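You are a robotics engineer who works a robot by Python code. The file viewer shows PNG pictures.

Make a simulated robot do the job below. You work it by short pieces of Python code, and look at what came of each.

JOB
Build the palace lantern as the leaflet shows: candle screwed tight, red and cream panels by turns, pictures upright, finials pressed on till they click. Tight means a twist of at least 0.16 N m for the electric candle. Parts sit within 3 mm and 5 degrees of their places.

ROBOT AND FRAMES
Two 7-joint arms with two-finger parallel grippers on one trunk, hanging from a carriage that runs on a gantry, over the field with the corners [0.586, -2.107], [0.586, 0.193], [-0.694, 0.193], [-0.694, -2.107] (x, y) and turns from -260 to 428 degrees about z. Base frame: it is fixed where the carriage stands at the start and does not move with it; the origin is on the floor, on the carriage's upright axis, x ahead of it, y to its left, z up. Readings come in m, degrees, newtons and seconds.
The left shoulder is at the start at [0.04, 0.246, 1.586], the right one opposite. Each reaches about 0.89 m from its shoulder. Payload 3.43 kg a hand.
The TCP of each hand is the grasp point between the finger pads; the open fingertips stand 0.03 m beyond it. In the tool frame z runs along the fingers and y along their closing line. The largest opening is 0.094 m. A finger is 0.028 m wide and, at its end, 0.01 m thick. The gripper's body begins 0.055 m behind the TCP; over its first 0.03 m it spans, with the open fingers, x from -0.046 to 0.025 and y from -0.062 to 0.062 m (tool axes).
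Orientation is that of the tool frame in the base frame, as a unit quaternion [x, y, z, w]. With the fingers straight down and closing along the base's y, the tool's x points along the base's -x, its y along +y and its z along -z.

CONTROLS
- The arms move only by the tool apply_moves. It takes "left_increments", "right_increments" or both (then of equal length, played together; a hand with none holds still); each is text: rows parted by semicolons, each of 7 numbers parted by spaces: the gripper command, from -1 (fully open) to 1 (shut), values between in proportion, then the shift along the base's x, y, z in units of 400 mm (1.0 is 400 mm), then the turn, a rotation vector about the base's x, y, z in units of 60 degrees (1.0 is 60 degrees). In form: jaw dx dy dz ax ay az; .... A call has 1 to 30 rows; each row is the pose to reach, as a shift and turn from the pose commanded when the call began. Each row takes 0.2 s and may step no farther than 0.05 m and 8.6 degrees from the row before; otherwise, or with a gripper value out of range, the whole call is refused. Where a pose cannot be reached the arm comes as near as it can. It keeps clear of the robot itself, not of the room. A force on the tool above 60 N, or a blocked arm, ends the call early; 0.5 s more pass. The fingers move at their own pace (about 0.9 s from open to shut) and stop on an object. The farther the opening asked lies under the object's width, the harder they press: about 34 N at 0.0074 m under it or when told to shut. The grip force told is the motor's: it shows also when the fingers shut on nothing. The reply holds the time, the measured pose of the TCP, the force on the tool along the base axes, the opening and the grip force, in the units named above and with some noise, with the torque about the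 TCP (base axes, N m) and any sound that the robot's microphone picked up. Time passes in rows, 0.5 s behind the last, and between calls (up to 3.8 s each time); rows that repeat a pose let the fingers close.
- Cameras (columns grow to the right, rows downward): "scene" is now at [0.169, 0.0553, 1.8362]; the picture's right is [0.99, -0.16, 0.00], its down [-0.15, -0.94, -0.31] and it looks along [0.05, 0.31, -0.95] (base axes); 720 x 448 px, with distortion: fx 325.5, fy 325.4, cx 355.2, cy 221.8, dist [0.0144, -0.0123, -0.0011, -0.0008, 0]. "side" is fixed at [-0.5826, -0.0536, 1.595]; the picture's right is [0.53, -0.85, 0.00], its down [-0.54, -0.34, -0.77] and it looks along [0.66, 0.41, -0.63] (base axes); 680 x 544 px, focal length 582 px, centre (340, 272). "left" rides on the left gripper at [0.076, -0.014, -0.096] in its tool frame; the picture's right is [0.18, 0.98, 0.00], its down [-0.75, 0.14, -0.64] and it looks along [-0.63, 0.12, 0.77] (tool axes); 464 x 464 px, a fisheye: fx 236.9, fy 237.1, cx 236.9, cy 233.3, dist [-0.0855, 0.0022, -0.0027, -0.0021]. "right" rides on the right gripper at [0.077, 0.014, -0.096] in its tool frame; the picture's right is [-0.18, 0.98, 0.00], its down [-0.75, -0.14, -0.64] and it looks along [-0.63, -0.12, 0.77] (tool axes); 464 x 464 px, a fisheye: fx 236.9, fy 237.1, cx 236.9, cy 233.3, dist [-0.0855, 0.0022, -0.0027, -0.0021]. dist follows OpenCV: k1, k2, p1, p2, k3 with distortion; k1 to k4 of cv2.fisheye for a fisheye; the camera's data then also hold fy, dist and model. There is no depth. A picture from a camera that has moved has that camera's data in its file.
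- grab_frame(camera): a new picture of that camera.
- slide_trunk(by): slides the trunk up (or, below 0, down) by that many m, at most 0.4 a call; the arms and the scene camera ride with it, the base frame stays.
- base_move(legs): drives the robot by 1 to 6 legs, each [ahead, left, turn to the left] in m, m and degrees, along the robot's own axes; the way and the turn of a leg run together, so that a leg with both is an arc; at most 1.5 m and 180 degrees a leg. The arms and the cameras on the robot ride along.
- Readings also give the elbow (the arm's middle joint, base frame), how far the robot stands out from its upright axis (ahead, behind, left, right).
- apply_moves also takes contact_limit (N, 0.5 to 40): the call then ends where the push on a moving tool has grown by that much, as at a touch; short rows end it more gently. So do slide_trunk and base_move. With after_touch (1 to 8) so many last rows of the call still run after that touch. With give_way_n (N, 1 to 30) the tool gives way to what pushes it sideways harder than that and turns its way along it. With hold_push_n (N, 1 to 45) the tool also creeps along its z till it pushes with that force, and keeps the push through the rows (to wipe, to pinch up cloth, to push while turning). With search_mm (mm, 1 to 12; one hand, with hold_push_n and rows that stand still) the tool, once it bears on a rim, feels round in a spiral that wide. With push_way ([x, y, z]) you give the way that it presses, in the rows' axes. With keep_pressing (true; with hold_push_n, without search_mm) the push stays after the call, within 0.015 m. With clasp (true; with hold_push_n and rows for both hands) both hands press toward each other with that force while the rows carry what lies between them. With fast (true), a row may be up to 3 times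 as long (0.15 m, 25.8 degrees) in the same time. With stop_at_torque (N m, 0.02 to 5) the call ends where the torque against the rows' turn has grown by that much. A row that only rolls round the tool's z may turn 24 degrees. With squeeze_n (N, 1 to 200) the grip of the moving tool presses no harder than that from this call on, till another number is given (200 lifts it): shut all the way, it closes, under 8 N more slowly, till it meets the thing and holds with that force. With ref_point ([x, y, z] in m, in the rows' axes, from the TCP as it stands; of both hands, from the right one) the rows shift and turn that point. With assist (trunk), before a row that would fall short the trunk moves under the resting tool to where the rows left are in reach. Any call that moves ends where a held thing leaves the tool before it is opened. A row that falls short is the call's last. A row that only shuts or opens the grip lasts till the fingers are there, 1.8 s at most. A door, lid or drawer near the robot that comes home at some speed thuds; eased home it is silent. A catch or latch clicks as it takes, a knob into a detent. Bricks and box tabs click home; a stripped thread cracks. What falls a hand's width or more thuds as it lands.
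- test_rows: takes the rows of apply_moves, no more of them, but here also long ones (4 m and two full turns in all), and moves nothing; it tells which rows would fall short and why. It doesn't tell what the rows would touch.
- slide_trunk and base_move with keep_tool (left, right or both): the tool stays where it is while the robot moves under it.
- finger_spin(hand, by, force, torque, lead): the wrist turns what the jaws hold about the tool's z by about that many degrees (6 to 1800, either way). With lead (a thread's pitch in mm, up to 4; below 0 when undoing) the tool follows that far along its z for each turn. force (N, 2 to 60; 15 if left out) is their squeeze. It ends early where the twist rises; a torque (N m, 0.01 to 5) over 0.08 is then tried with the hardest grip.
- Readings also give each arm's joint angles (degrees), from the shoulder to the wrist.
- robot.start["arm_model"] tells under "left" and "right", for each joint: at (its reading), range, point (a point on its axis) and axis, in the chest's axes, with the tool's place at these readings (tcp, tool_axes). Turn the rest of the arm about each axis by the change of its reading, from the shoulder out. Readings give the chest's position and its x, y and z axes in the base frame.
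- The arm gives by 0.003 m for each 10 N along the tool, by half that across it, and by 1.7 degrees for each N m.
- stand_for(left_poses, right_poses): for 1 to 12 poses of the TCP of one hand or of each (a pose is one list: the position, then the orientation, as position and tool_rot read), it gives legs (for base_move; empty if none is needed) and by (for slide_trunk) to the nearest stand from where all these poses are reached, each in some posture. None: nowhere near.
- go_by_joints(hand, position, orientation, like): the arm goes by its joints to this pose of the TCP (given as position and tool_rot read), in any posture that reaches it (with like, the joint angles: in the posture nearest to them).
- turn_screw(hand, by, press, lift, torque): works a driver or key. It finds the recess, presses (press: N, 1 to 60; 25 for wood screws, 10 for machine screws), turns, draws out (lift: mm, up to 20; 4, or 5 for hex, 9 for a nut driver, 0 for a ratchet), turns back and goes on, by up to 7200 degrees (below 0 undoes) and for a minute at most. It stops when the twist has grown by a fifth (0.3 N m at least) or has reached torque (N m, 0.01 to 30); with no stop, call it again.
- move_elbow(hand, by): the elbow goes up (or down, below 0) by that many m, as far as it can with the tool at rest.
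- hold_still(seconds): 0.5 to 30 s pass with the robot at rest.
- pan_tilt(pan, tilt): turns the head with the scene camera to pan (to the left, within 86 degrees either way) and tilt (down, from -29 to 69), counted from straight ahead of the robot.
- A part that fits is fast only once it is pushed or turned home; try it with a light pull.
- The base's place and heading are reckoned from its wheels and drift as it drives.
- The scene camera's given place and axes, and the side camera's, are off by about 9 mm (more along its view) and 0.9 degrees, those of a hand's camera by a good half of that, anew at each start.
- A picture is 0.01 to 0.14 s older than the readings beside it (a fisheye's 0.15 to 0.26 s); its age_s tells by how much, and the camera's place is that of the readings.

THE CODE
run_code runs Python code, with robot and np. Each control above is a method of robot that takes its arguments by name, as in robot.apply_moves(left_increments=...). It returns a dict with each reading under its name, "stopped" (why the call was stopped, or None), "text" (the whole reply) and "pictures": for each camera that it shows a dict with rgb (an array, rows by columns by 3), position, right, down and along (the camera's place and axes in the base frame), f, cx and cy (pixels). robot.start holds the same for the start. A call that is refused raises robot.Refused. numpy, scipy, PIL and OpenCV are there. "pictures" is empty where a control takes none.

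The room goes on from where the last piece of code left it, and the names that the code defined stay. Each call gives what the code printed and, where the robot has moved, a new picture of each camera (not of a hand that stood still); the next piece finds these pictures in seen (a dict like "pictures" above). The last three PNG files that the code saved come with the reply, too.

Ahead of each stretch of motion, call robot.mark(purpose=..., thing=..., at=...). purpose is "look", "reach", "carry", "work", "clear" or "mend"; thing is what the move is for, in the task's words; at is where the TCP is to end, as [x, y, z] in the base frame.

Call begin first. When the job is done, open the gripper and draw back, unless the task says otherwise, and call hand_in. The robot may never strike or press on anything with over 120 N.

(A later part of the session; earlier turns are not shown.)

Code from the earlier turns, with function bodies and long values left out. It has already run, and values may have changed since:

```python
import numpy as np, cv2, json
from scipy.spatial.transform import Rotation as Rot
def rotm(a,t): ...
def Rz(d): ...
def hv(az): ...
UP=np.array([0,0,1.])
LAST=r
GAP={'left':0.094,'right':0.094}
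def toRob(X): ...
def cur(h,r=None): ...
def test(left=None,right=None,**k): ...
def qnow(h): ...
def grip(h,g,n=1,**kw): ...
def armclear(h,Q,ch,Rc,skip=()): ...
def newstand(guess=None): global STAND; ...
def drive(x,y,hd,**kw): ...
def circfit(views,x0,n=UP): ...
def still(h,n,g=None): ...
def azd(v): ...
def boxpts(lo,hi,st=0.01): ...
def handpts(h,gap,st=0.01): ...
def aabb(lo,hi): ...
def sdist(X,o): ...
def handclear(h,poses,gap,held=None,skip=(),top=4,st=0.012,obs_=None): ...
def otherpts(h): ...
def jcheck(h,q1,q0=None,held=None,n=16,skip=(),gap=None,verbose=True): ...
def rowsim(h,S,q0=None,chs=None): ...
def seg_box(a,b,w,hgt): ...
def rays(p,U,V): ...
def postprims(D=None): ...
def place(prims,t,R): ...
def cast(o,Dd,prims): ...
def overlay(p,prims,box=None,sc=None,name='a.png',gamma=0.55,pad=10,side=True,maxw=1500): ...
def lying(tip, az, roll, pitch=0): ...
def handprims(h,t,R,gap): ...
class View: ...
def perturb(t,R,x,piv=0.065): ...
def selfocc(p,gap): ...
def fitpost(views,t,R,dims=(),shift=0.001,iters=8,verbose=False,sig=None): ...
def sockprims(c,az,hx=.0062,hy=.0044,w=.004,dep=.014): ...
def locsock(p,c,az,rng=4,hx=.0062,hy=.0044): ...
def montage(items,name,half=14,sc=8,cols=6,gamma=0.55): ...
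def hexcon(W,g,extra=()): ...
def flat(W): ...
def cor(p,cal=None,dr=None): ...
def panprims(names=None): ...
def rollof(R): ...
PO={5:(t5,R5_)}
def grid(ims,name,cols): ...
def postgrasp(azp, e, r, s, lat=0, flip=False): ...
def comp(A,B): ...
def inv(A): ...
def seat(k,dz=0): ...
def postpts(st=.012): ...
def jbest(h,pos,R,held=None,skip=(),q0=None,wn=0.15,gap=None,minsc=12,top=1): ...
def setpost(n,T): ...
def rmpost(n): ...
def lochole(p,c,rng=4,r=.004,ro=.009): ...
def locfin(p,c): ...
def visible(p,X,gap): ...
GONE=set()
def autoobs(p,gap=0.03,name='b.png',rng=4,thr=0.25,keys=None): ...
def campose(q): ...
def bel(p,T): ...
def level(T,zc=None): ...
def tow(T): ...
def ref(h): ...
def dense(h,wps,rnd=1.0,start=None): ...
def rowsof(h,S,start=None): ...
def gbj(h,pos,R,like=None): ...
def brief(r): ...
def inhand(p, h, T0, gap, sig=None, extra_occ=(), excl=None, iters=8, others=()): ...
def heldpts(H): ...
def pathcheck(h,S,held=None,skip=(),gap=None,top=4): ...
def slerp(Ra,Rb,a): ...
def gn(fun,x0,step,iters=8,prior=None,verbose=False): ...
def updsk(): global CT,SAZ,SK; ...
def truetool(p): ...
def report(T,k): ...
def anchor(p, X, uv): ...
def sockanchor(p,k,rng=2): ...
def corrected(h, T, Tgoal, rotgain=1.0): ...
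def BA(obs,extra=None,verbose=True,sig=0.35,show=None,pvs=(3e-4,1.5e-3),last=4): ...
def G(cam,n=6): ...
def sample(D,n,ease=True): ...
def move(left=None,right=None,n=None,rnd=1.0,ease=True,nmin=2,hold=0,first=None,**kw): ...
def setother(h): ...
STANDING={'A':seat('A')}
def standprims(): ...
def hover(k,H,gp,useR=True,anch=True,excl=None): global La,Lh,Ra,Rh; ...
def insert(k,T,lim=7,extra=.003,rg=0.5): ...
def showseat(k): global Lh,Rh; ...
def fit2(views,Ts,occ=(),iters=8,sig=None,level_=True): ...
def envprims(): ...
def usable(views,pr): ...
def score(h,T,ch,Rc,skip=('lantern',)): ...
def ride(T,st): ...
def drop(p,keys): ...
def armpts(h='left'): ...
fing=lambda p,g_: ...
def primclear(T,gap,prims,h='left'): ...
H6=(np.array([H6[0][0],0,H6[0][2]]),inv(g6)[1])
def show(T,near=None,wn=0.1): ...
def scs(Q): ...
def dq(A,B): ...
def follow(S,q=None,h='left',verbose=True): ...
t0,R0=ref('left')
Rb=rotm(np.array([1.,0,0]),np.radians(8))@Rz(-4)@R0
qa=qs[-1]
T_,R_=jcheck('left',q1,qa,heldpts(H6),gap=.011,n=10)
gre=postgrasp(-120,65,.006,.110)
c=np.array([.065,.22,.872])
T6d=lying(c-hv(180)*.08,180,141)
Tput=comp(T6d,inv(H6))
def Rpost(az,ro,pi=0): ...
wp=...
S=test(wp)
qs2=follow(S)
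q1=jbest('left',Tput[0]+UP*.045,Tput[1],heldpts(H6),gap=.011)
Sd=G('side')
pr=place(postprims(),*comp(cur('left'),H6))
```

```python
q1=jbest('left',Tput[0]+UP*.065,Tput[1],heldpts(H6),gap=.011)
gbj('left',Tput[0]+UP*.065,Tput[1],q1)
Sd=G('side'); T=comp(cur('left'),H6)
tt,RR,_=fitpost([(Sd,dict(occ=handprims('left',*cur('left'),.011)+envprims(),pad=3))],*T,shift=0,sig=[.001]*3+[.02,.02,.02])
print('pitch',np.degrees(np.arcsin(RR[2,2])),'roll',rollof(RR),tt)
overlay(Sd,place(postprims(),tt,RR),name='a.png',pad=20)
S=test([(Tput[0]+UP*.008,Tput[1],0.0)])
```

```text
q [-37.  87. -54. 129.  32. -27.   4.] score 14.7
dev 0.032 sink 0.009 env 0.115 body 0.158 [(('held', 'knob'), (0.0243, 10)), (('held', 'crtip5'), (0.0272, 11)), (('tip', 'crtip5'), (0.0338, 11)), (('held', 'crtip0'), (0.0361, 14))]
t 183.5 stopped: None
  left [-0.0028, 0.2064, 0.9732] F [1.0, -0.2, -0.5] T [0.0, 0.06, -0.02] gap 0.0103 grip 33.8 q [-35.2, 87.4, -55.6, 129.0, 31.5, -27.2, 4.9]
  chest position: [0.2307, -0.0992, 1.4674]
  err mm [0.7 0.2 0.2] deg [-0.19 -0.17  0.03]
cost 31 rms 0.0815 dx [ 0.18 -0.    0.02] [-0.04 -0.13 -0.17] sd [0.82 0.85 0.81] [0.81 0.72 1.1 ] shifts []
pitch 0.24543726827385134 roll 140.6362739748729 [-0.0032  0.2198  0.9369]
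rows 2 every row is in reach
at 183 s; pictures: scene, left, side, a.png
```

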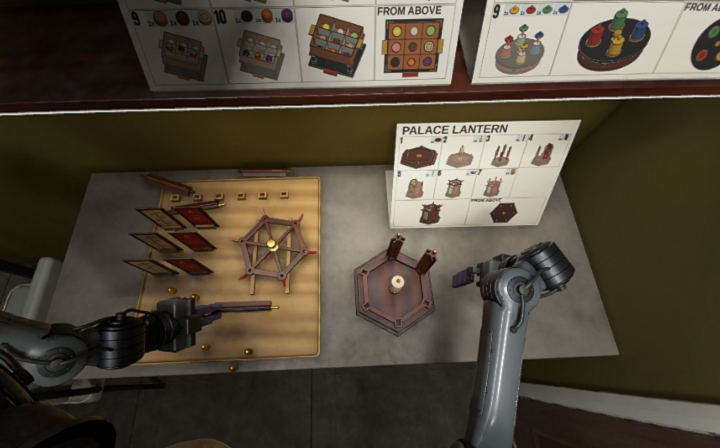

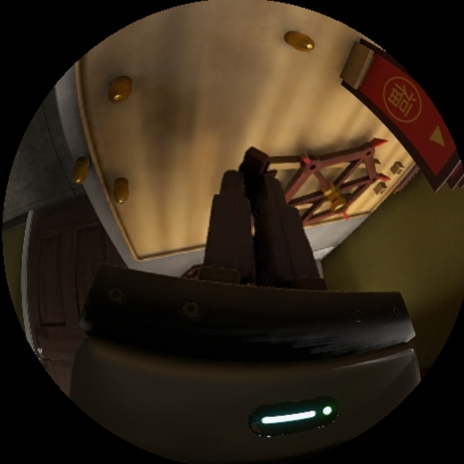

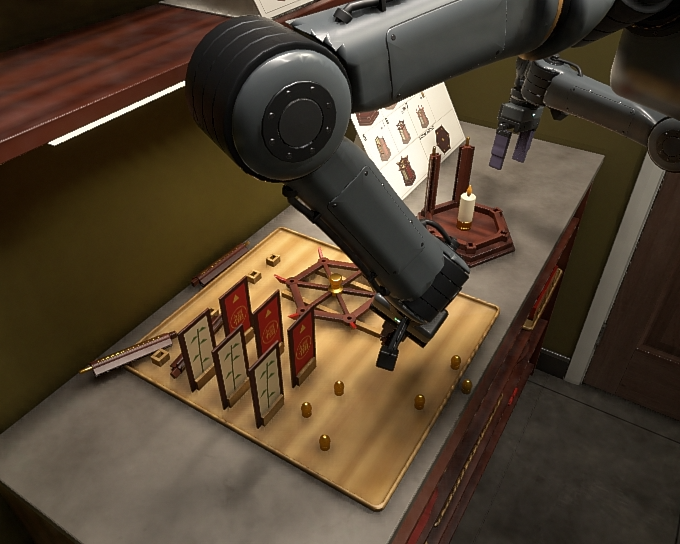

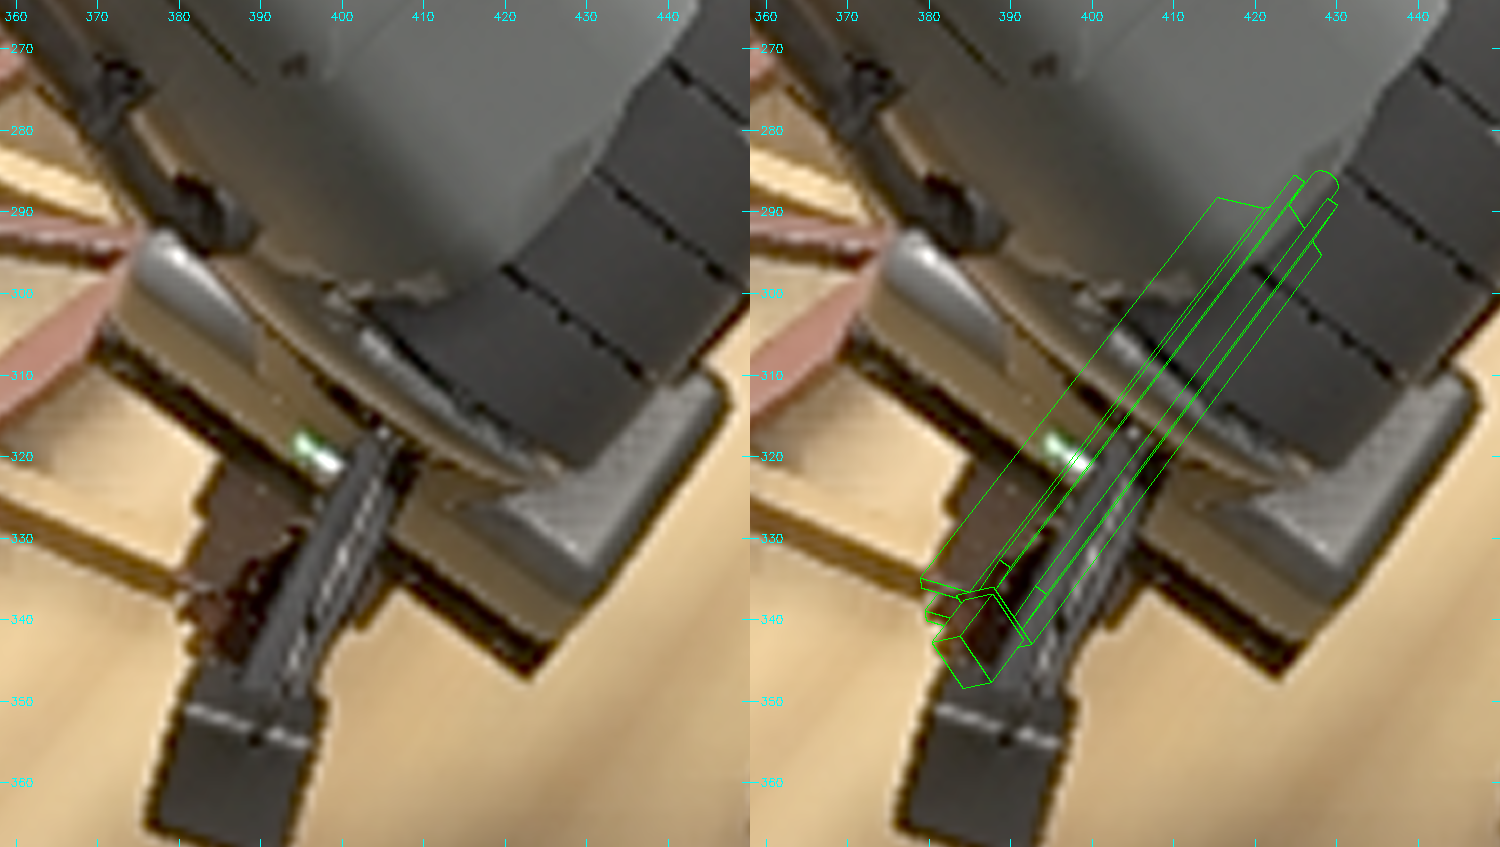

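```python
move([(Tput[0]+UP*.007,Tput[1],0.0)],n=3)
move([(Tput[0]-UP*.004,Tput[1],0.0)],n=5,ease=False,contact_limit=3)
P6=comp(cur('left'),H6); print(P6[0],rollof(P6[1]))
P6=level(P6,.872); Tg=comp(P6,gre); t1,R1=cur('left')
wp=[(t1-R1[:,2]*.03,R1,.022),((t1+Tg[0])/2+UP*.035,slerp(R1,Tg[1],.55),.024),(Tg[0]-Tg[1][:,2]*.035,Tg[1],.024)]
setpost(6,P6); S=test(wp); pathcheck('left',S,gap=.024); _=follow(S)
S=test(wp+[(Tg[0],Tg[1],.024)])
```

```text
t 184.4 stopped: None
  left [-0.0039, 0.2079, 0.9154] F [-0.1, -0.3, 0.1] T [0.03, 0.06, -0.04] gap 0.0103 grip 34.4 q [-32.4, 77.2, -54.6, 118.5, 25.8, -24.3, 3.6]
  left joints allow a turn about the tool's z of: [170.0, -170.0] | chest position: [0.2307, -0.0991, 1.4675]
  err mm [-0.4  1.7  0.4] deg [-0.23 -0.06  0.16]
t 185.8 stopped: stopped in row 5 (left hand): the force on the tool changed by as much as was asked; the commanded pose now lies on the row's line, as far along as the tool got
  left [-0.0051, 0.2075, 0.909] F [-0.1, 0.1, 0.6] T [0.01, 0.01, 0.02] gap 0.0103 grip 34.0 q [-32.1, 76.1, -54.6, 117.3, 25.6, -23.9, 3.2]
  left joints allow a turn about the tool's z of: [170.0, -170.0] | chest position: [0.2306, -0.0991, 1.4674]
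  err mm [-1.6  1.3  5. ] deg [-0.23  0.05  0.18]
[-0.0057  0.2211  0.873 ] 140.7742754322413
rows 9 left hand would fall short: row 8, 9 (row 8: the arm would meet the robot's body; short by 0.006 m and 1.0 degrees; the last pose is in reach with the trunk moved by 0.05 m; with assist the robot looks for a place from which the rows are in reach)
[(('tip', 'post6'), (0.0126, 0)), (('tip', 'pin6'), (0.0233, 0)), (('tip', 'tray'), (0.0267, 0)), (('tip', 'table'), (0.0307, 0))]
[-0.01   0.201  0.927] [-36  79 -53 121  28 -25   3] [0.149] [0.209]
[0.004 0.2   0.938] [-39  77 -48 126  26 -37   0] [0.16] [0.178]
[0.026 0.203 0.94 ] [-33  71 -48 128  24 -52  -5] [0.168] [0.135]
[0.049 0.206 0.943] [-21  64 -58 128  30 -67 -13] [0.181] [0.092]
[0.075 0.205 0.942] [  4  61 -81 127  24 -83   0] [0.176] [0.055]
[0.103 0.201 0.94 ] [  8  52 -81 123  22 -96   0] [0.185] [0.025]
[0.123 0.198 0.939] [   9   46  -80  119   20 -105    0] [0.178] [0.024]
[0.131 0.197 0.938] [  10   43  -80  117   20 -107    0] [0.174] [0.028]
[0.132 0.196 0.938] [  10   43  -80  117   20 -108    0] [0.173] [0.028]
rows 10 every row is in reach
at 186 s; pictures: scene, left, side
```

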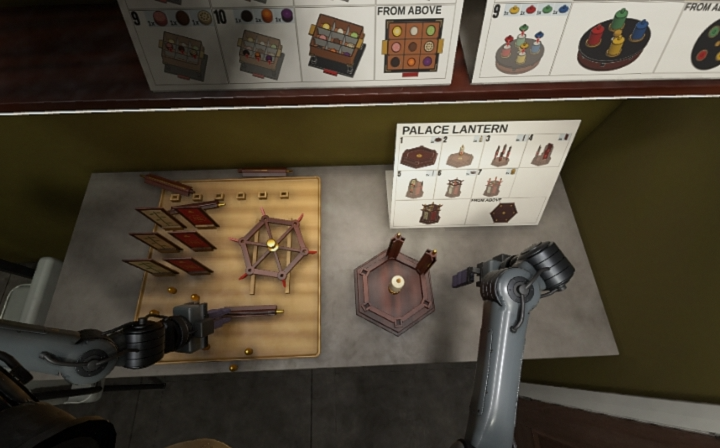

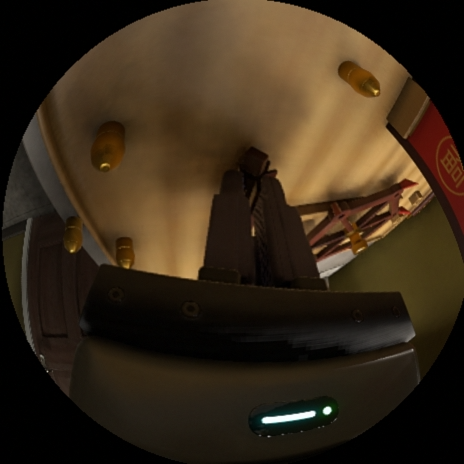

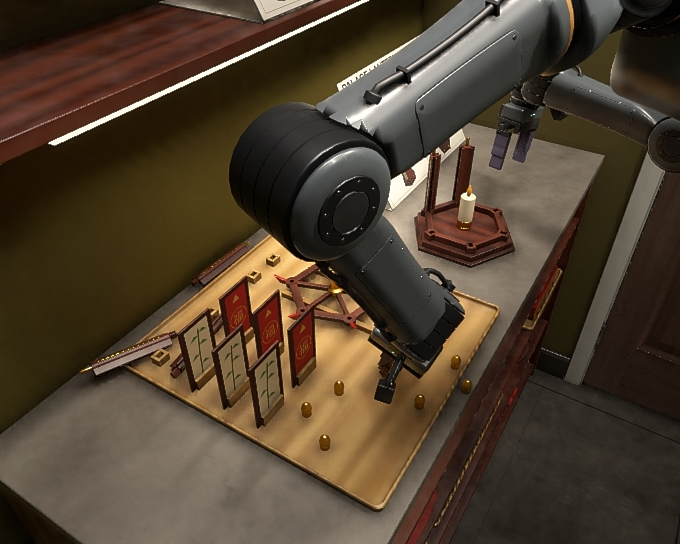

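```python
wp=[(t1-R1[:,2]*.022,R1,.024),((t1+Tg[0])/2+UP*.025+[0,-.006,0],slerp(R1,Tg[1],.55),.024),(Tg[0]-Tg[1][:,2]*.016+[-.006,0,0],Tg[1],.024),(Tg[0],Tg[1],.024)]
GAP['left']=.024
S=test(wp); pathcheck('left',S,gap=.024)
robot.mark(purpose='reach',thing='post',at=[float(v) for v in toRob(Tg[0])])
move(wp,first=.024)
L23=G('left'); Sc=G('scene')
Hh=inhand(L23,'left',comp(inv(cur('left')),P6),.024,sig=[.002]*3+[.02,.02,.03]); print(Hh[0],inv(gre)[0],np.degrees(Rot.from_matrix(Hh[1]@gre[1]).as_rotvec()))
overlay(L23,place(postprims(),*comp(cur('left'),Hh)),name='a.png',pad=25)
```

```text
rows 9 every row is in reach
[(('tip', 'post6'), (-0.0011, 7)), (('tip', 'tray'), (0.0078, 8)), (('tip', 'pin6'), (0.008, 8)), (('tip', 'table'), (0.0118, 8))]
t 189.8 stopped: None
  left [0.1191, 0.2068, 0.9089] F [-0.5, -0.5, 0.0] T [0.03, -0.02, 0.0] gap 0.0245 grip 0.0 q [3.7, 42.5, -70.9, 112.3, 8.9, -101.8, 4.6]
  left joints allow a turn about the tool's z of: [0.0, -200.0] | chest position: [0.2308, -0.0991, 1.4669]
  err mm [ 2.9 -1.1  0.3] deg [ 0.06  0.17 -0.51]
cost 1162 rms 0.0825 dx [0.09 1.46 3.87] [-0.66  0.88  0.57] sd [0.12 0.28 0.25] [0.35 0.15 0.25] shifts []
[0.0935 0.0009 0.0876] [ 0.0947 -0.      0.0873] [-0.4221  1.0283 -0.3025]
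at 190 s; pictures: scene, left, side, a.png
```

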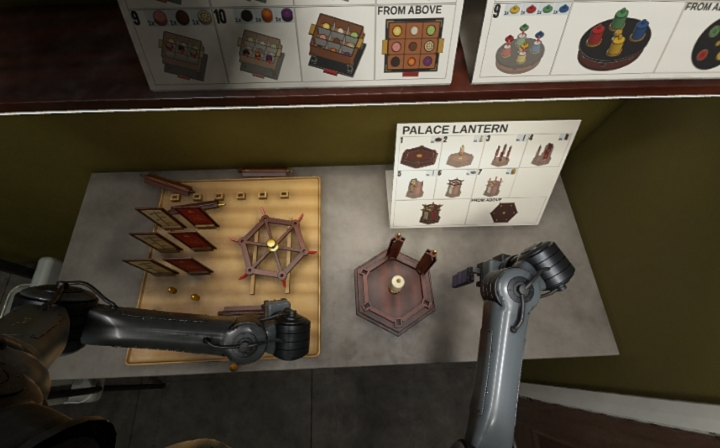

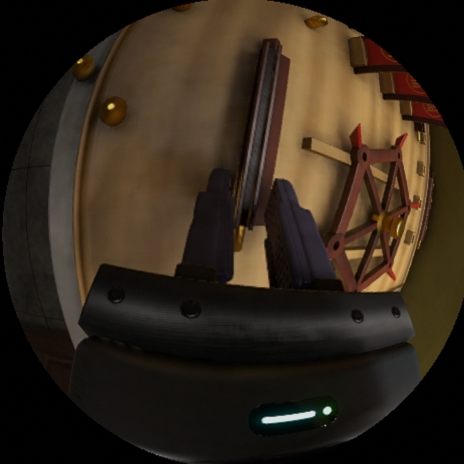

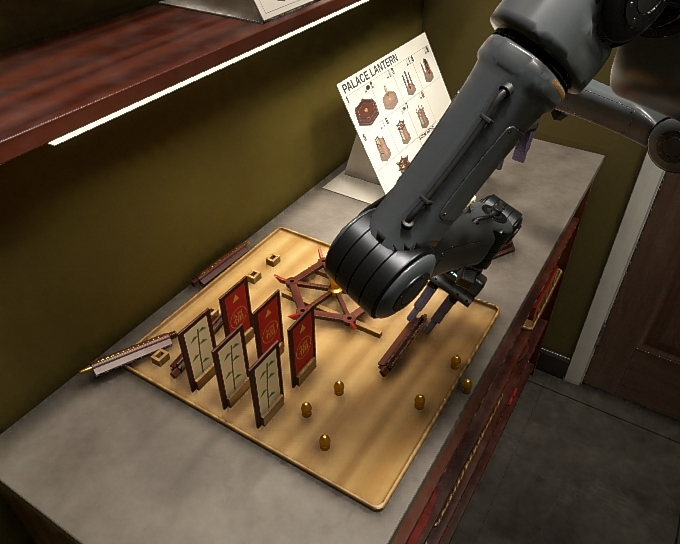

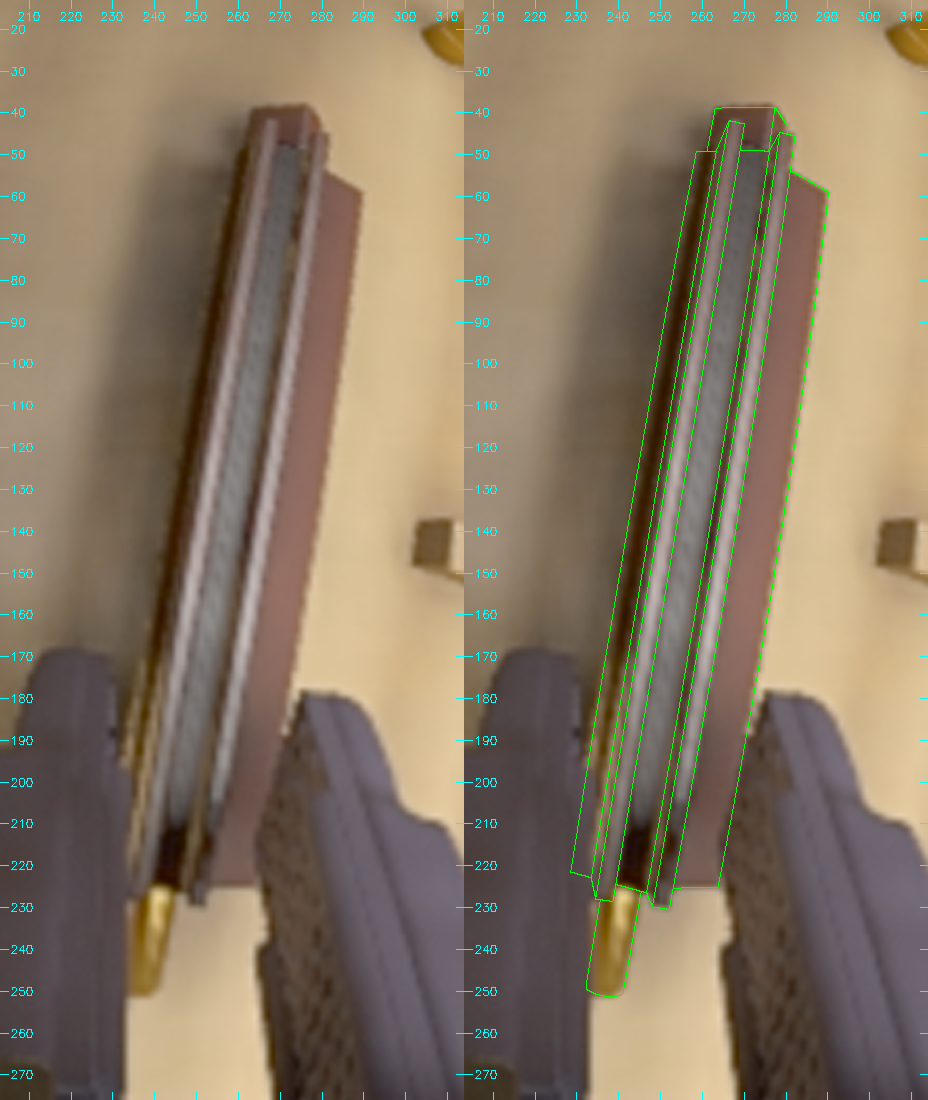

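```python
grip('left',0.0,squeeze_n=32); gp=LAST['left_finger_gap']
L24=G('left'); H=inhand(L24,'left',(Hh[0]*[1,0,1],Hh[1]),gp+.0005,sig=[.001]*3+[.01,.01,.03]); print(H[0],np.degrees(Rot.from_matrix(H[1]@gre[1]).as_rotvec()))
rmpost(6); setother('left')
t1,R1=ref('left'); Th=comp(seat('C',.021),inv(H)); print(Th)
wp=[(t1+[0,0,.05],R1,0.0),(np.array([.25,.17,1.09]),slerp(R1,Th[1],.5),0.0),(Th[0]+[-.05,-.045,.07],slerp(R1,Th[1],.92),0.0),(Th[0]+[0,0,.03],Th[1],0.0),(Th[0],Th[1],0.0)]
S=test(wp); pathcheck('left',S,heldpts(H),gap=.011,top=6); _=follow(S)
```

```text
t 190.6 stopped: None
  left [0.1186, 0.2063, 0.9084] F [0.0, -0.2, 0.9] T [0.01, -0.03, 0.01] gap 0.0104 grip 33.6 q [3.7, 42.6, -71.0, 112.5, 8.9, -101.8, 4.7]
  left joints allow a turn about the tool's z of: [0.0, -200.0] | chest position: [0.2306, -0.0991, 1.4669]
cost 660 rms 0.0709 dx [-0.92 -1.03  0.35] [ 0.12 -0.12 -0.25] sd [0.12 0.28 0.39] [0.32 0.14 0.25] shifts []
[0.0936 0.0002 0.0864] [-0.1753  0.8616 -0.2324]
(array([0.4651, 0.2005, 1.0389]), array([[-0.3547, -0.5023,  0.7886],
       [-0.2035,  0.8647,  0.4593],
       [-0.9126,  0.0024, -0.4089]]))
rows 16 left hand would fall short: row 2, 14, 15, 16 (row 2: the arm would meet the robot's body; short by 0.025 m and 3.0 degrees; another posture of the arm reaches the last pose; with assist the robot looks for a place from which the rows are in reach)
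[(('held', 'base'), (0.0092, 15)), (('held', 'tray'), (0.0264, 0)), (('held', 'table'), (0.0304, 0)), (('held', 'rail1'), (0.033, 0)), (('held', 'oth_f'), (0.0358, 13)), (('tip', 'tray'), (0.0364, 0))]
[0.119 0.207 0.935] [   4   44  -70  117   10 -105    3] [0.174] [0.033]
[0.131 0.204 0.97 ] [   4   46  -69  124   10 -107    4] [0.192] [0.029]
[0.154 0.197 0.994] [   4   47  -69  130   10 -104    8] [0.194] [0.022]
[0.178 0.19  1.018] [   6   48  -71  135   10 -101   13] [0.194] [0.013]
[0.201 0.184 1.041] [  9  49 -73 139   8 -98  19] [0.187] [0.005]
[0.225 0.177 1.065] [ 13  49 -76 142   4 -95  29] [0.171] [-0.004]
[0.25  0.171 1.087] [-16  28 -33 144 -56 -93  53] [0.232] [-0.009]
[0.283 0.167 1.094] [ -3  31 -44 142 -66 -90  76] [0.189] [-0.007]
[0.319 0.164 1.098] [ 17  30 -62 138 -82 -89 111] [0.147] [0.004]
[0.354 0.161 1.102] [ 45  25 -91 134 -82 -89 142] [0.086] [0.01]
[0.39  0.158 1.106] [  61   15 -108  129  -82  -91  165] [0.042] [0.007]
[0.423 0.164 1.101] [  83   -1 -130  125  -54  -88  171] [0.047] [0.02]
[0.454 0.19  1.077] [  94  -15 -147  117  -26  -83  170] [0.093] [0.053]
[0.465 0.201 1.053] [  66    6 -145  106   74  -63   54] [0.052] [0.046]
[0.465 0.201 1.041] [  63    7 -143  104   72  -61   54] [0.057] [0.043]
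[0.465 0.201 1.039] [  63    7 -144  104   72  -61   54] [0.058] [0.044]
at 191 s; pictures: scene, left, side
```

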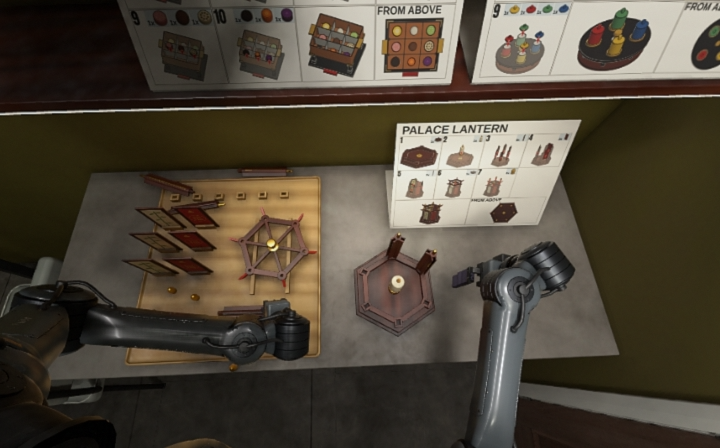

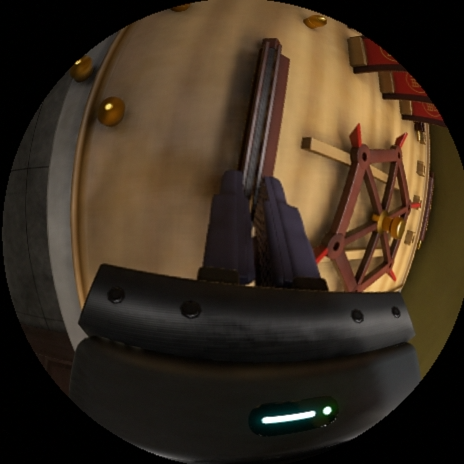

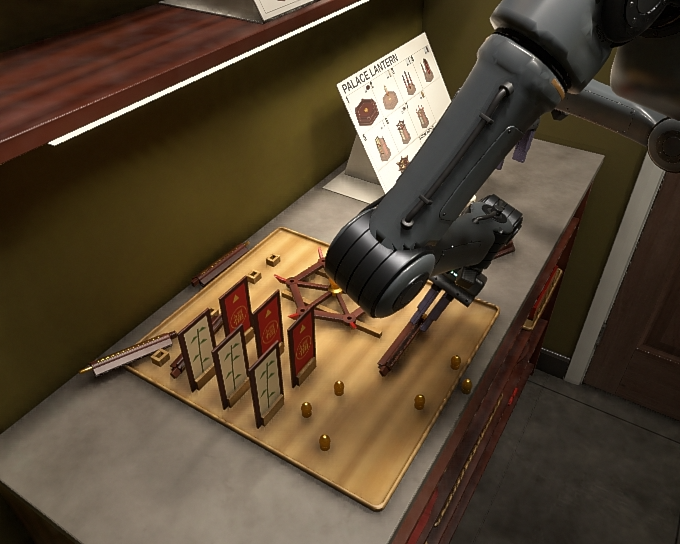

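```python
P0=comp((t1,R1),H)
def TP(t,R): T=comp((np.array(t),R),inv(H)); return (T[0],T[1],0.0)
Rs=seat('C')[1]; Ry=lambda d:rotm(np.array([0,1.,0]),np.radians(d))
wp=[TP(P0[0]+[.008,0.004,.022],Ry(-14)@P0[1]),TP([.13,.23,.93],slerp(P0[1],Rs,.5)),TP([.31,.19,.955],slerp(P0[1],Rs,.85)),TP([.44,.175,.955],Rs),TP(seat('C',.035)[0],Rs),(Th[0],Th[1],0.0)]
S=test(wp); pathcheck('left',S,heldpts(H),gap=.011,top=6); _=follow(S)
```

```text
rows 16 every row is in reach
[(('held', 'tray'), (0.0091, 0)), (('held', 'base'), (0.0092, 15)), (('held', 'table'), (0.0131, 0)), (('tip', 'tray'), (0.0266, 0)), (('held', 'rail1'), (0.027, 0)), (('tip', 'table'), (0.0306, 0))]
[0.118 0.208 0.925] [  2  46 -69 118  10 -99   4] [0.171] [0.032]
[0.117 0.21  0.954] [ -2  52 -66 126  14 -93   3] [0.195] [0.037]
[0.131 0.212 0.977] [ -4  55 -64 131  16 -88   4] [0.205] [0.039]
[0.151 0.213 0.998] [ -4  57 -64 135  18 -83   6] [0.204] [0.04]
[0.171 0.215 1.019] [ -1  59 -67 138  20 -77  10] [0.19] [0.04]
[0.192 0.215 1.039] [  8  60 -80 140  36 -72   5] [0.167] [0.037]
[0.22  0.205 1.051] [  6  55 -83 141  52 -65  -8] [0.185] [0.023]
[0.249 0.194 1.061] [  5  51 -84 140  56 -57  -9] [0.2] [0.007]
[0.278 0.182 1.072] [  5  48 -87 139  58 -50  -8] [0.197] [-0.01]
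[0.311 0.171 1.08 ] [  5  43 -87 136  58 -43  -5] [0.188] [-0.02]
[0.356 0.163 1.078] [  5  36 -86 130  56 -38  -2] [0.179] [-0.024]
[0.402 0.159 1.075] [  7  30 -86 122  54 -34   2] [0.171] [-0.056]
[0.44  0.181 1.063] [ 11  26 -84 115  48 -35   9] [0.16] [-0.019]
[0.462 0.198 1.05 ] [ 14  24 -83 110  44 -35  14] [0.153] [0.008]
[0.465 0.201 1.041] [ 15  24 -84 108  44 -34  17] [0.15] [0.012]
[0.465 0.201 1.039] [ 15  24 -84 108  44 -34  17] [0.15] [0.012]
at 191 s; pictures: scene, side
```

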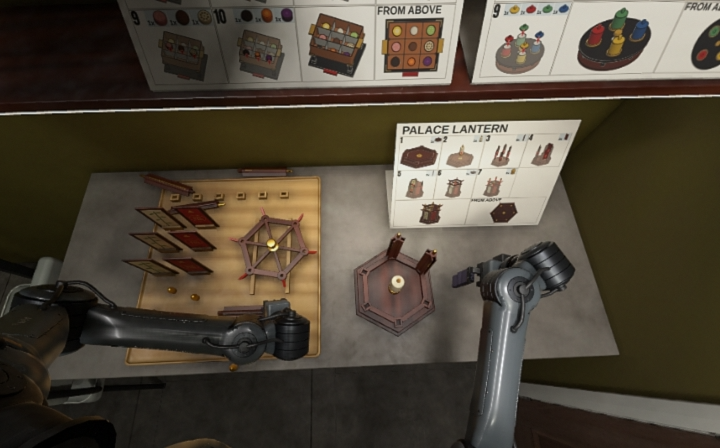

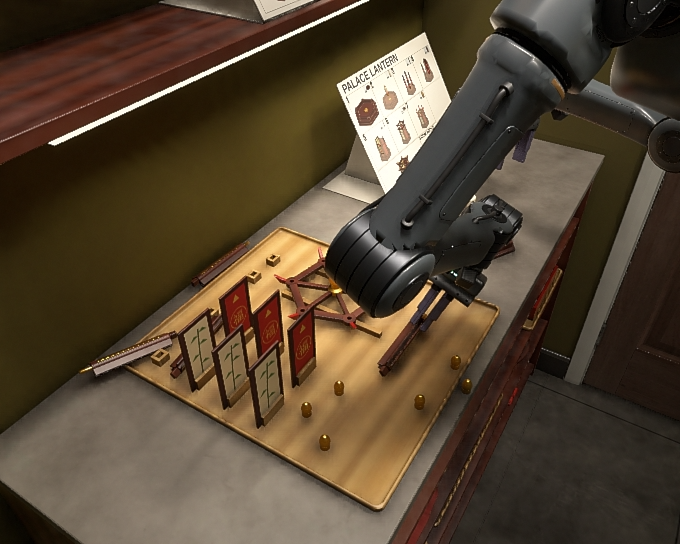

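```python
S=test(wp+[TP(seat('C',-.003)[0],Rs)])
robot.mark(purpose='carry',thing='post',at=[float(v) for v in toRob(comp(seat('C'),inv(H))[0])])
move(wp,nmin=18)
T=hover('C',H,gp+.0005)
```

```text
rows 17 every row is in reach
t 194.4 stopped: None
  left [0.4634, 0.2018, 1.0387] F [-0.1, 0.2, -0.9] T [0.02, 0.04, 0.0] gap 0.0098 grip 34.3 q [19.1, 24.0, -89.5, 107.1, 47.0, -35.3, 19.3]
  left joints allow a turn about the tool's z of: [230.0, -190.0] | chest position: [0.2306, -0.0992, 1.4676]
  err mm [-0.8  0.4 -0.2] deg [ 0.24 -0.01  0.09]
left socket C 0.17 [3.1 0.7]
right socket C 0.34 [-0.3  0.4]
tenon tip - socket mm [ 0.48 -0.86  7.71] (rad,tan) [ 0.84 -0.51] rot [-0.13 -0.23 -0.48]
cost 1088 rms 0.0654 dx [-0.33 -1.35  0.18] [ 1.42 -0.31  0.28] sd [0.05 0.06 0.15] [0.07 0.07 0.28] shifts []
tenon tip - socket mm [ 0.85 -0.4   7.92] (rad,tan) [0.93 0.07] rot [ 0.95 -1.21 -0.19]
at 194 s; pictures: scene, left, side, a.png
```

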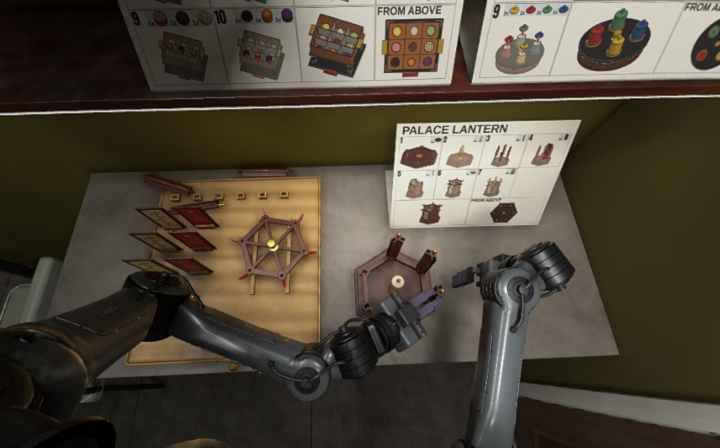

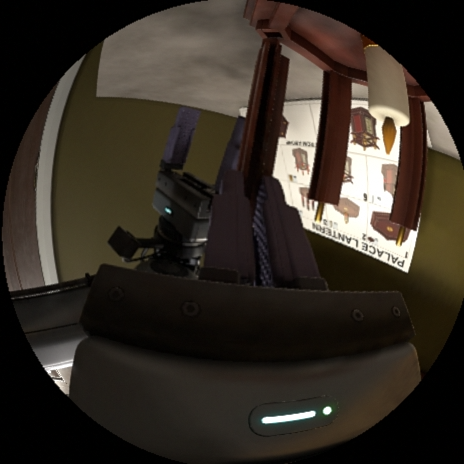

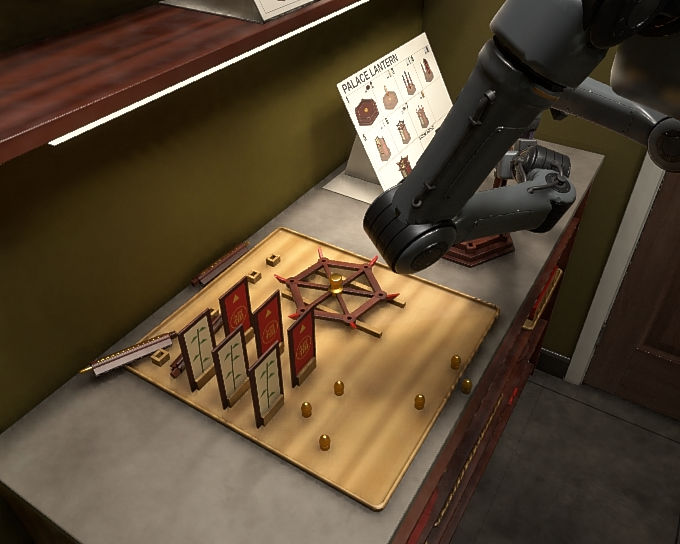

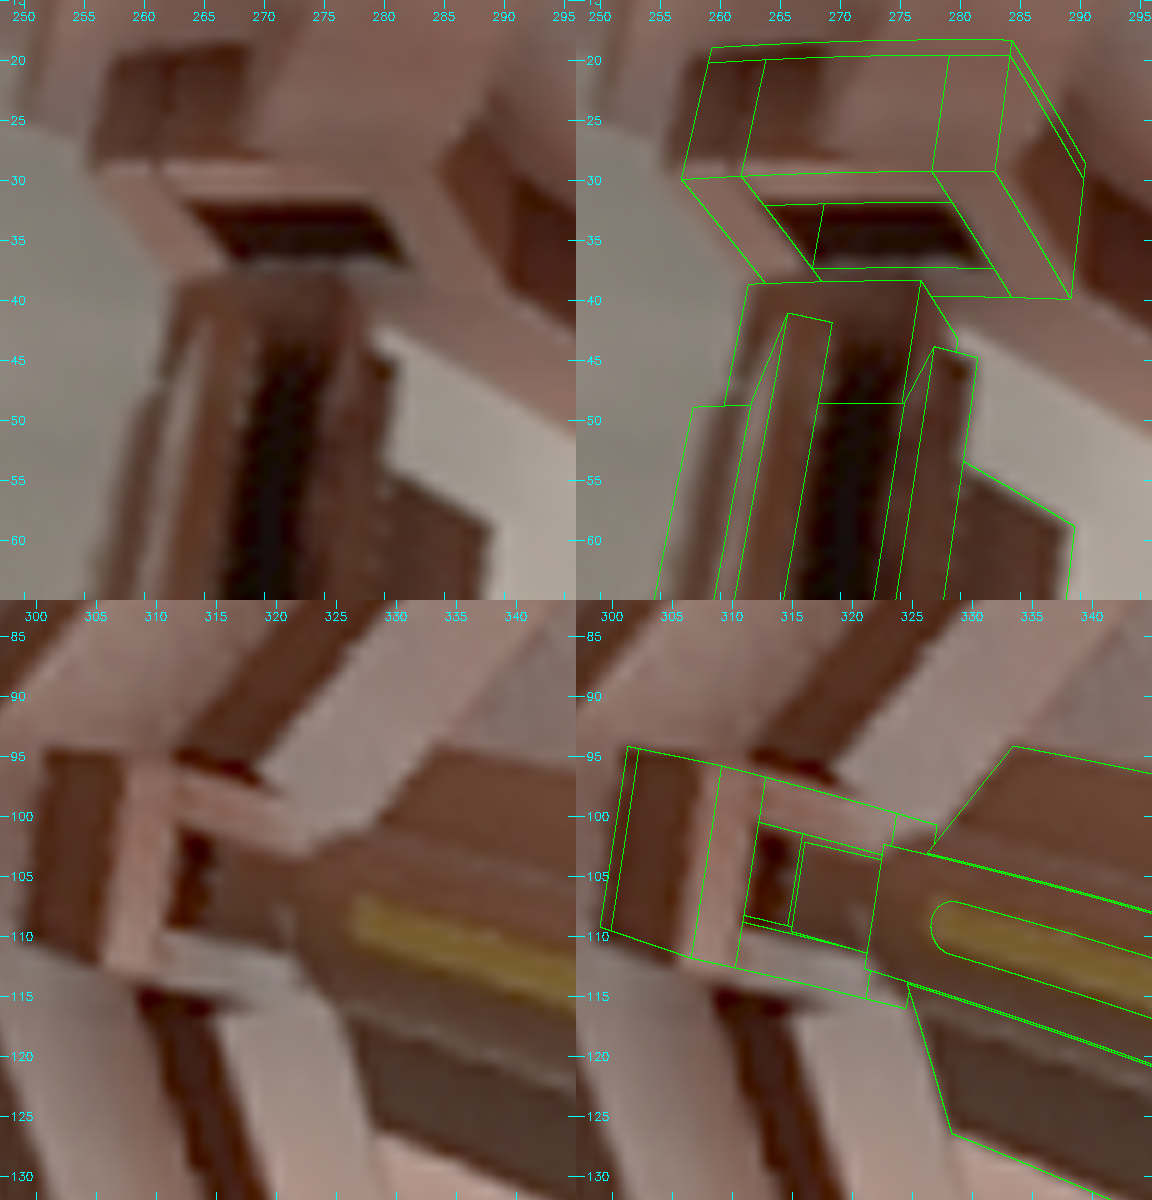

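```python
robot.mark(purpose='work',thing='post',at=[float(v) for v in toRob(comp(seat('C'),inv(H))[0])])
insert('C',T,rg=0.3); showseat('C')
```

```text
t 196.6 stopped: stopped in row 8 (left hand): the force on the tool changed by as much as was asked; the commanded pose now lies on the row's line, as far along as the tool got
  left [0.4646, 0.2025, 1.0202] F [0.8, 0.5, -1.3] T [0.11, -0.08, 0.03] gap 0.0098 grip 34.1 q [18.5, 23.6, -89.0, 103.9, 45.3, -33.1, 21.9]
  left joints allow a turn about the tool's z of: [230.0, -190.0] | chest position: [0.2308, -0.099, 1.4675]
  err mm [ 0.6 -0.   4.9] deg [ 0.1  -0.63  0.02]
went 18.5; tenon in by 10.6 mm
at 197 s; pictures: scene, left, side, a.png
```

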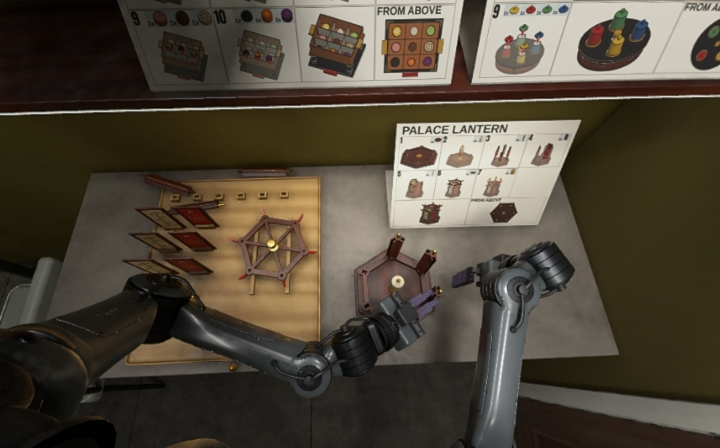

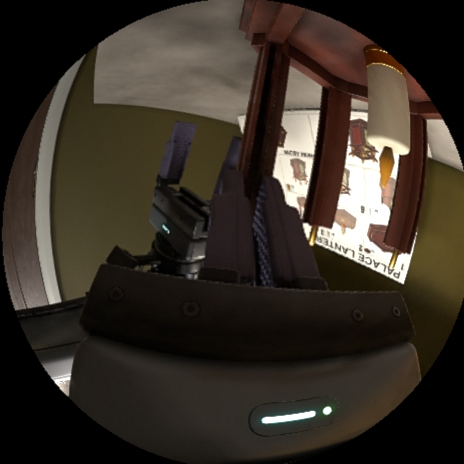

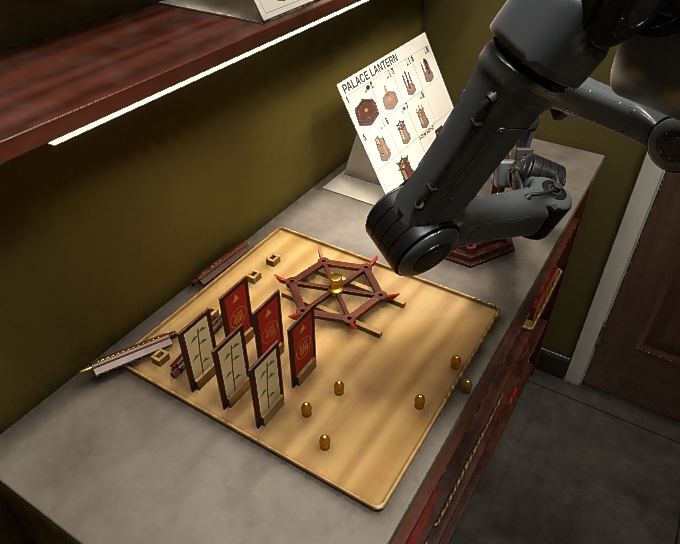

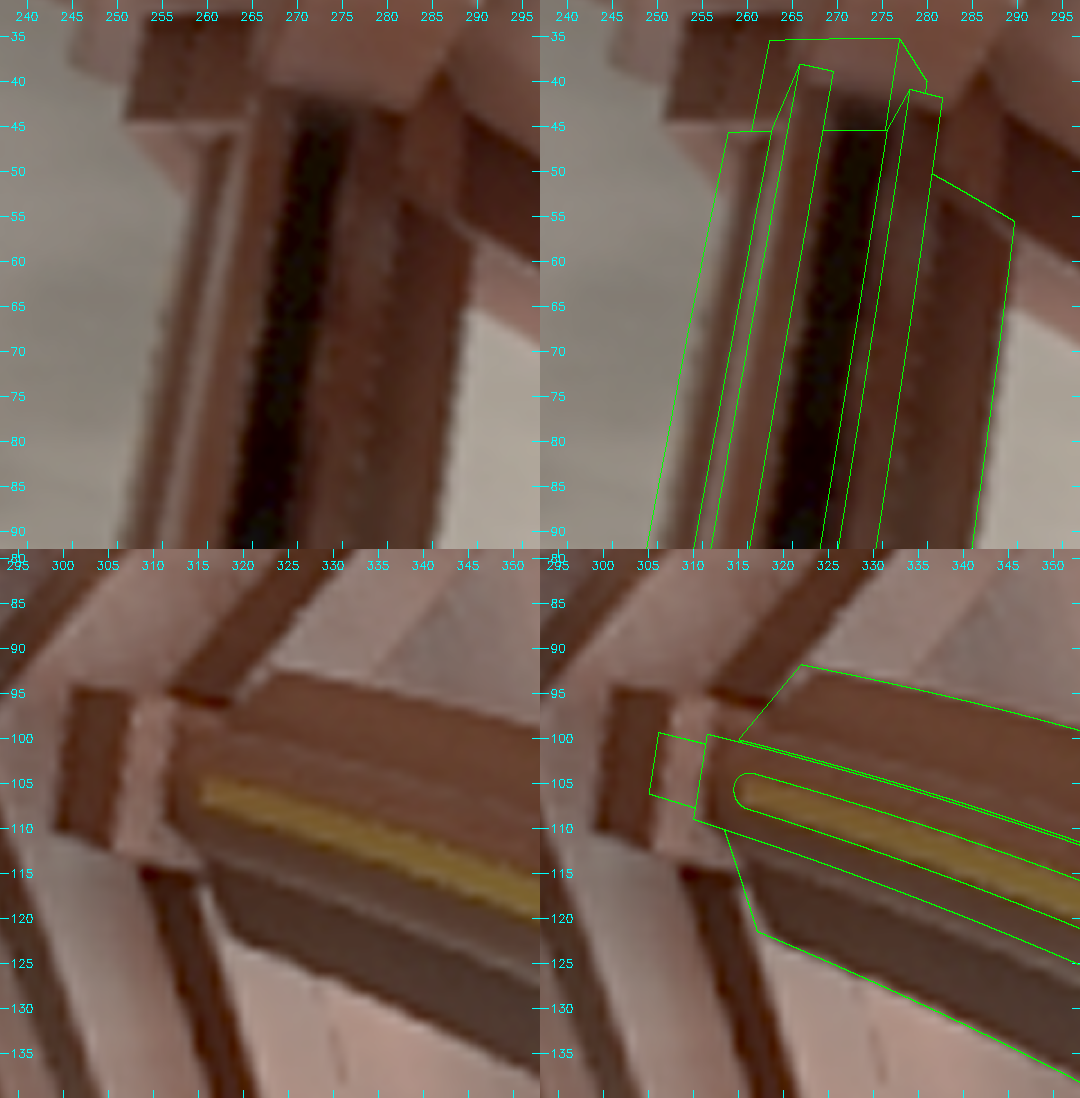

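```python
STANDING['C']=seat('C'); setpost('C',seat('C')); GONE.add('C2')
g3=postgrasp(-120,42,.006,.109); Tg=comp(PO[3],g3); Tp=(Tg[0]-Tg[1][:,2]*.05,Tg[1]); print(Tg[0],Tp[0])
print(show(Tg),show(Tp),qnow('left'))
t1,R1=cur('left')
wp=[(t1-R1[:,2]*.04+UP*.008,R1,.024),(np.array([.29,.22,1.09]),slerp(R1,Tp[1],.4),.024),(np.array([.12,.42,1.03]),slerp(R1,Tp[1],.85),.022),(Tp[0],Tp[1],.022)]
S=test(wp); pathcheck('left',S,gap=.024,top=6); _=follow(S)
print(handclear('left',[Tg,Tp],.022,top=8))
```

```text
[-0.0499  0.5097  0.9049] [-0.0114  0.5019  0.9359]
([24, 36, -36, 56, -58, -90, 28], np.float64(25.0)) ([15, 37, -36, 74, 0, -102, -23], np.float64(13.4)) [ 18.5  23.6 -89.  103.9  45.3 -33.1  21.9]
rows 19 left hand would fall short: row 9, 10, 11, 12, 13, 14, 15, 16, 17, 18, 19 (row 9: the arm would meet the robot's body; short by 0.043 m and 8.0 degrees; another posture of the arm reaches the last pose; with assist the robot looks for a place from which the rows are in reach)
[(('tip', 'postC'), (0.0143, 0)), (('tip', 'red1'), (0.0147, 16)), (('finger', 'red1'), (0.0213, 18)), (('tip', 'pinC'), (0.0251, 0)), (('body', 'crown3'), (0.032, 18)), (('tip', 'post3'), (0.0332, 18))]
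[0.447 0.191 1.034] [ 16  26 -89 109  48 -33  17] [0.149] [-0.005]
[0.418 0.187 1.049] [ 14  29 -88 117  50 -40  11] [0.154] [-0.019]
[0.392 0.194 1.058] [ 15  32 -87 123  52 -51   5] [0.154] [-0.018]
[0.366 0.201 1.066] [ 17  33 -88 127  58 -62  -2] [0.153] [-0.015]
[0.34  0.207 1.074] [  31   32 -101  130   78  -75  -12] [0.149] [-0.014]
[0.314 0.214 1.082] [  46   35 -113  134   70  -88    4] [0.076] [0.017]
[0.288 0.225 1.088] [  47   37 -110  135   70  -98    0] [0.068] [0.03]
[0.261 0.255 1.08 ] [  45   39 -104  132   76 -106  -14] [0.073] [0.05]
[0.233 0.287 1.07 ] [  43   42  -98  128   78 -112  -25] [0.076] [0.078]
[0.206 0.319 1.06 ] [  28   43  -76  124   62 -115  -29] [0.124] [0.112]
[0.179 0.351 1.051] [  13   40  -52  119   38 -115  -27] [0.103] [0.15]
[0.151 0.383 1.041] [  90   29 -129  107  -82  -18  131] [-0.011] [0.227]
[0.124 0.414 1.03 ] [  90   26 -134   98  -82  -13  123] [-0.01] [0.222]
[0.091 0.438 1.009] [  88   25 -138   90  -80  -11  117] [-0.008] [0.219]
[0.057 0.46  0.985] [  84   24 -142   82  -78  -11  111] [-0.005] [0.217]
[0.022 0.481 0.96 ] [  79   23 -145   71  -76   -9  104] [-0.002] [0.211]
[-0.002  0.496  0.943] [  74   22 -144   61  -76   -9   98] [0.005] [0.206]
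[-0.01   0.501  0.937] [  72   22 -144   57  -76   -9   96] [0.009] [0.203]
[-0.011  0.502  0.936] [  71   22 -143   57  -76   -9   95] [0.01] [0.202]
[(('tip', 'post3'), (-0.0019, 0)), (('tip', 'hold3'), (0.006, 0)), (('tip', 'tray'), (0.0067, 0)), (('tip', 'pin3'), (0.0072, 0)), (('tip', 'table'), (0.0107, 0)), (('finger', 'red1'), (0.0109, 0)), (('finger', 'post3'), (0.0109, 0)), (('cam', 'red1'), (0.0165, 0))]
at 197 s; pictures: scene, side
```

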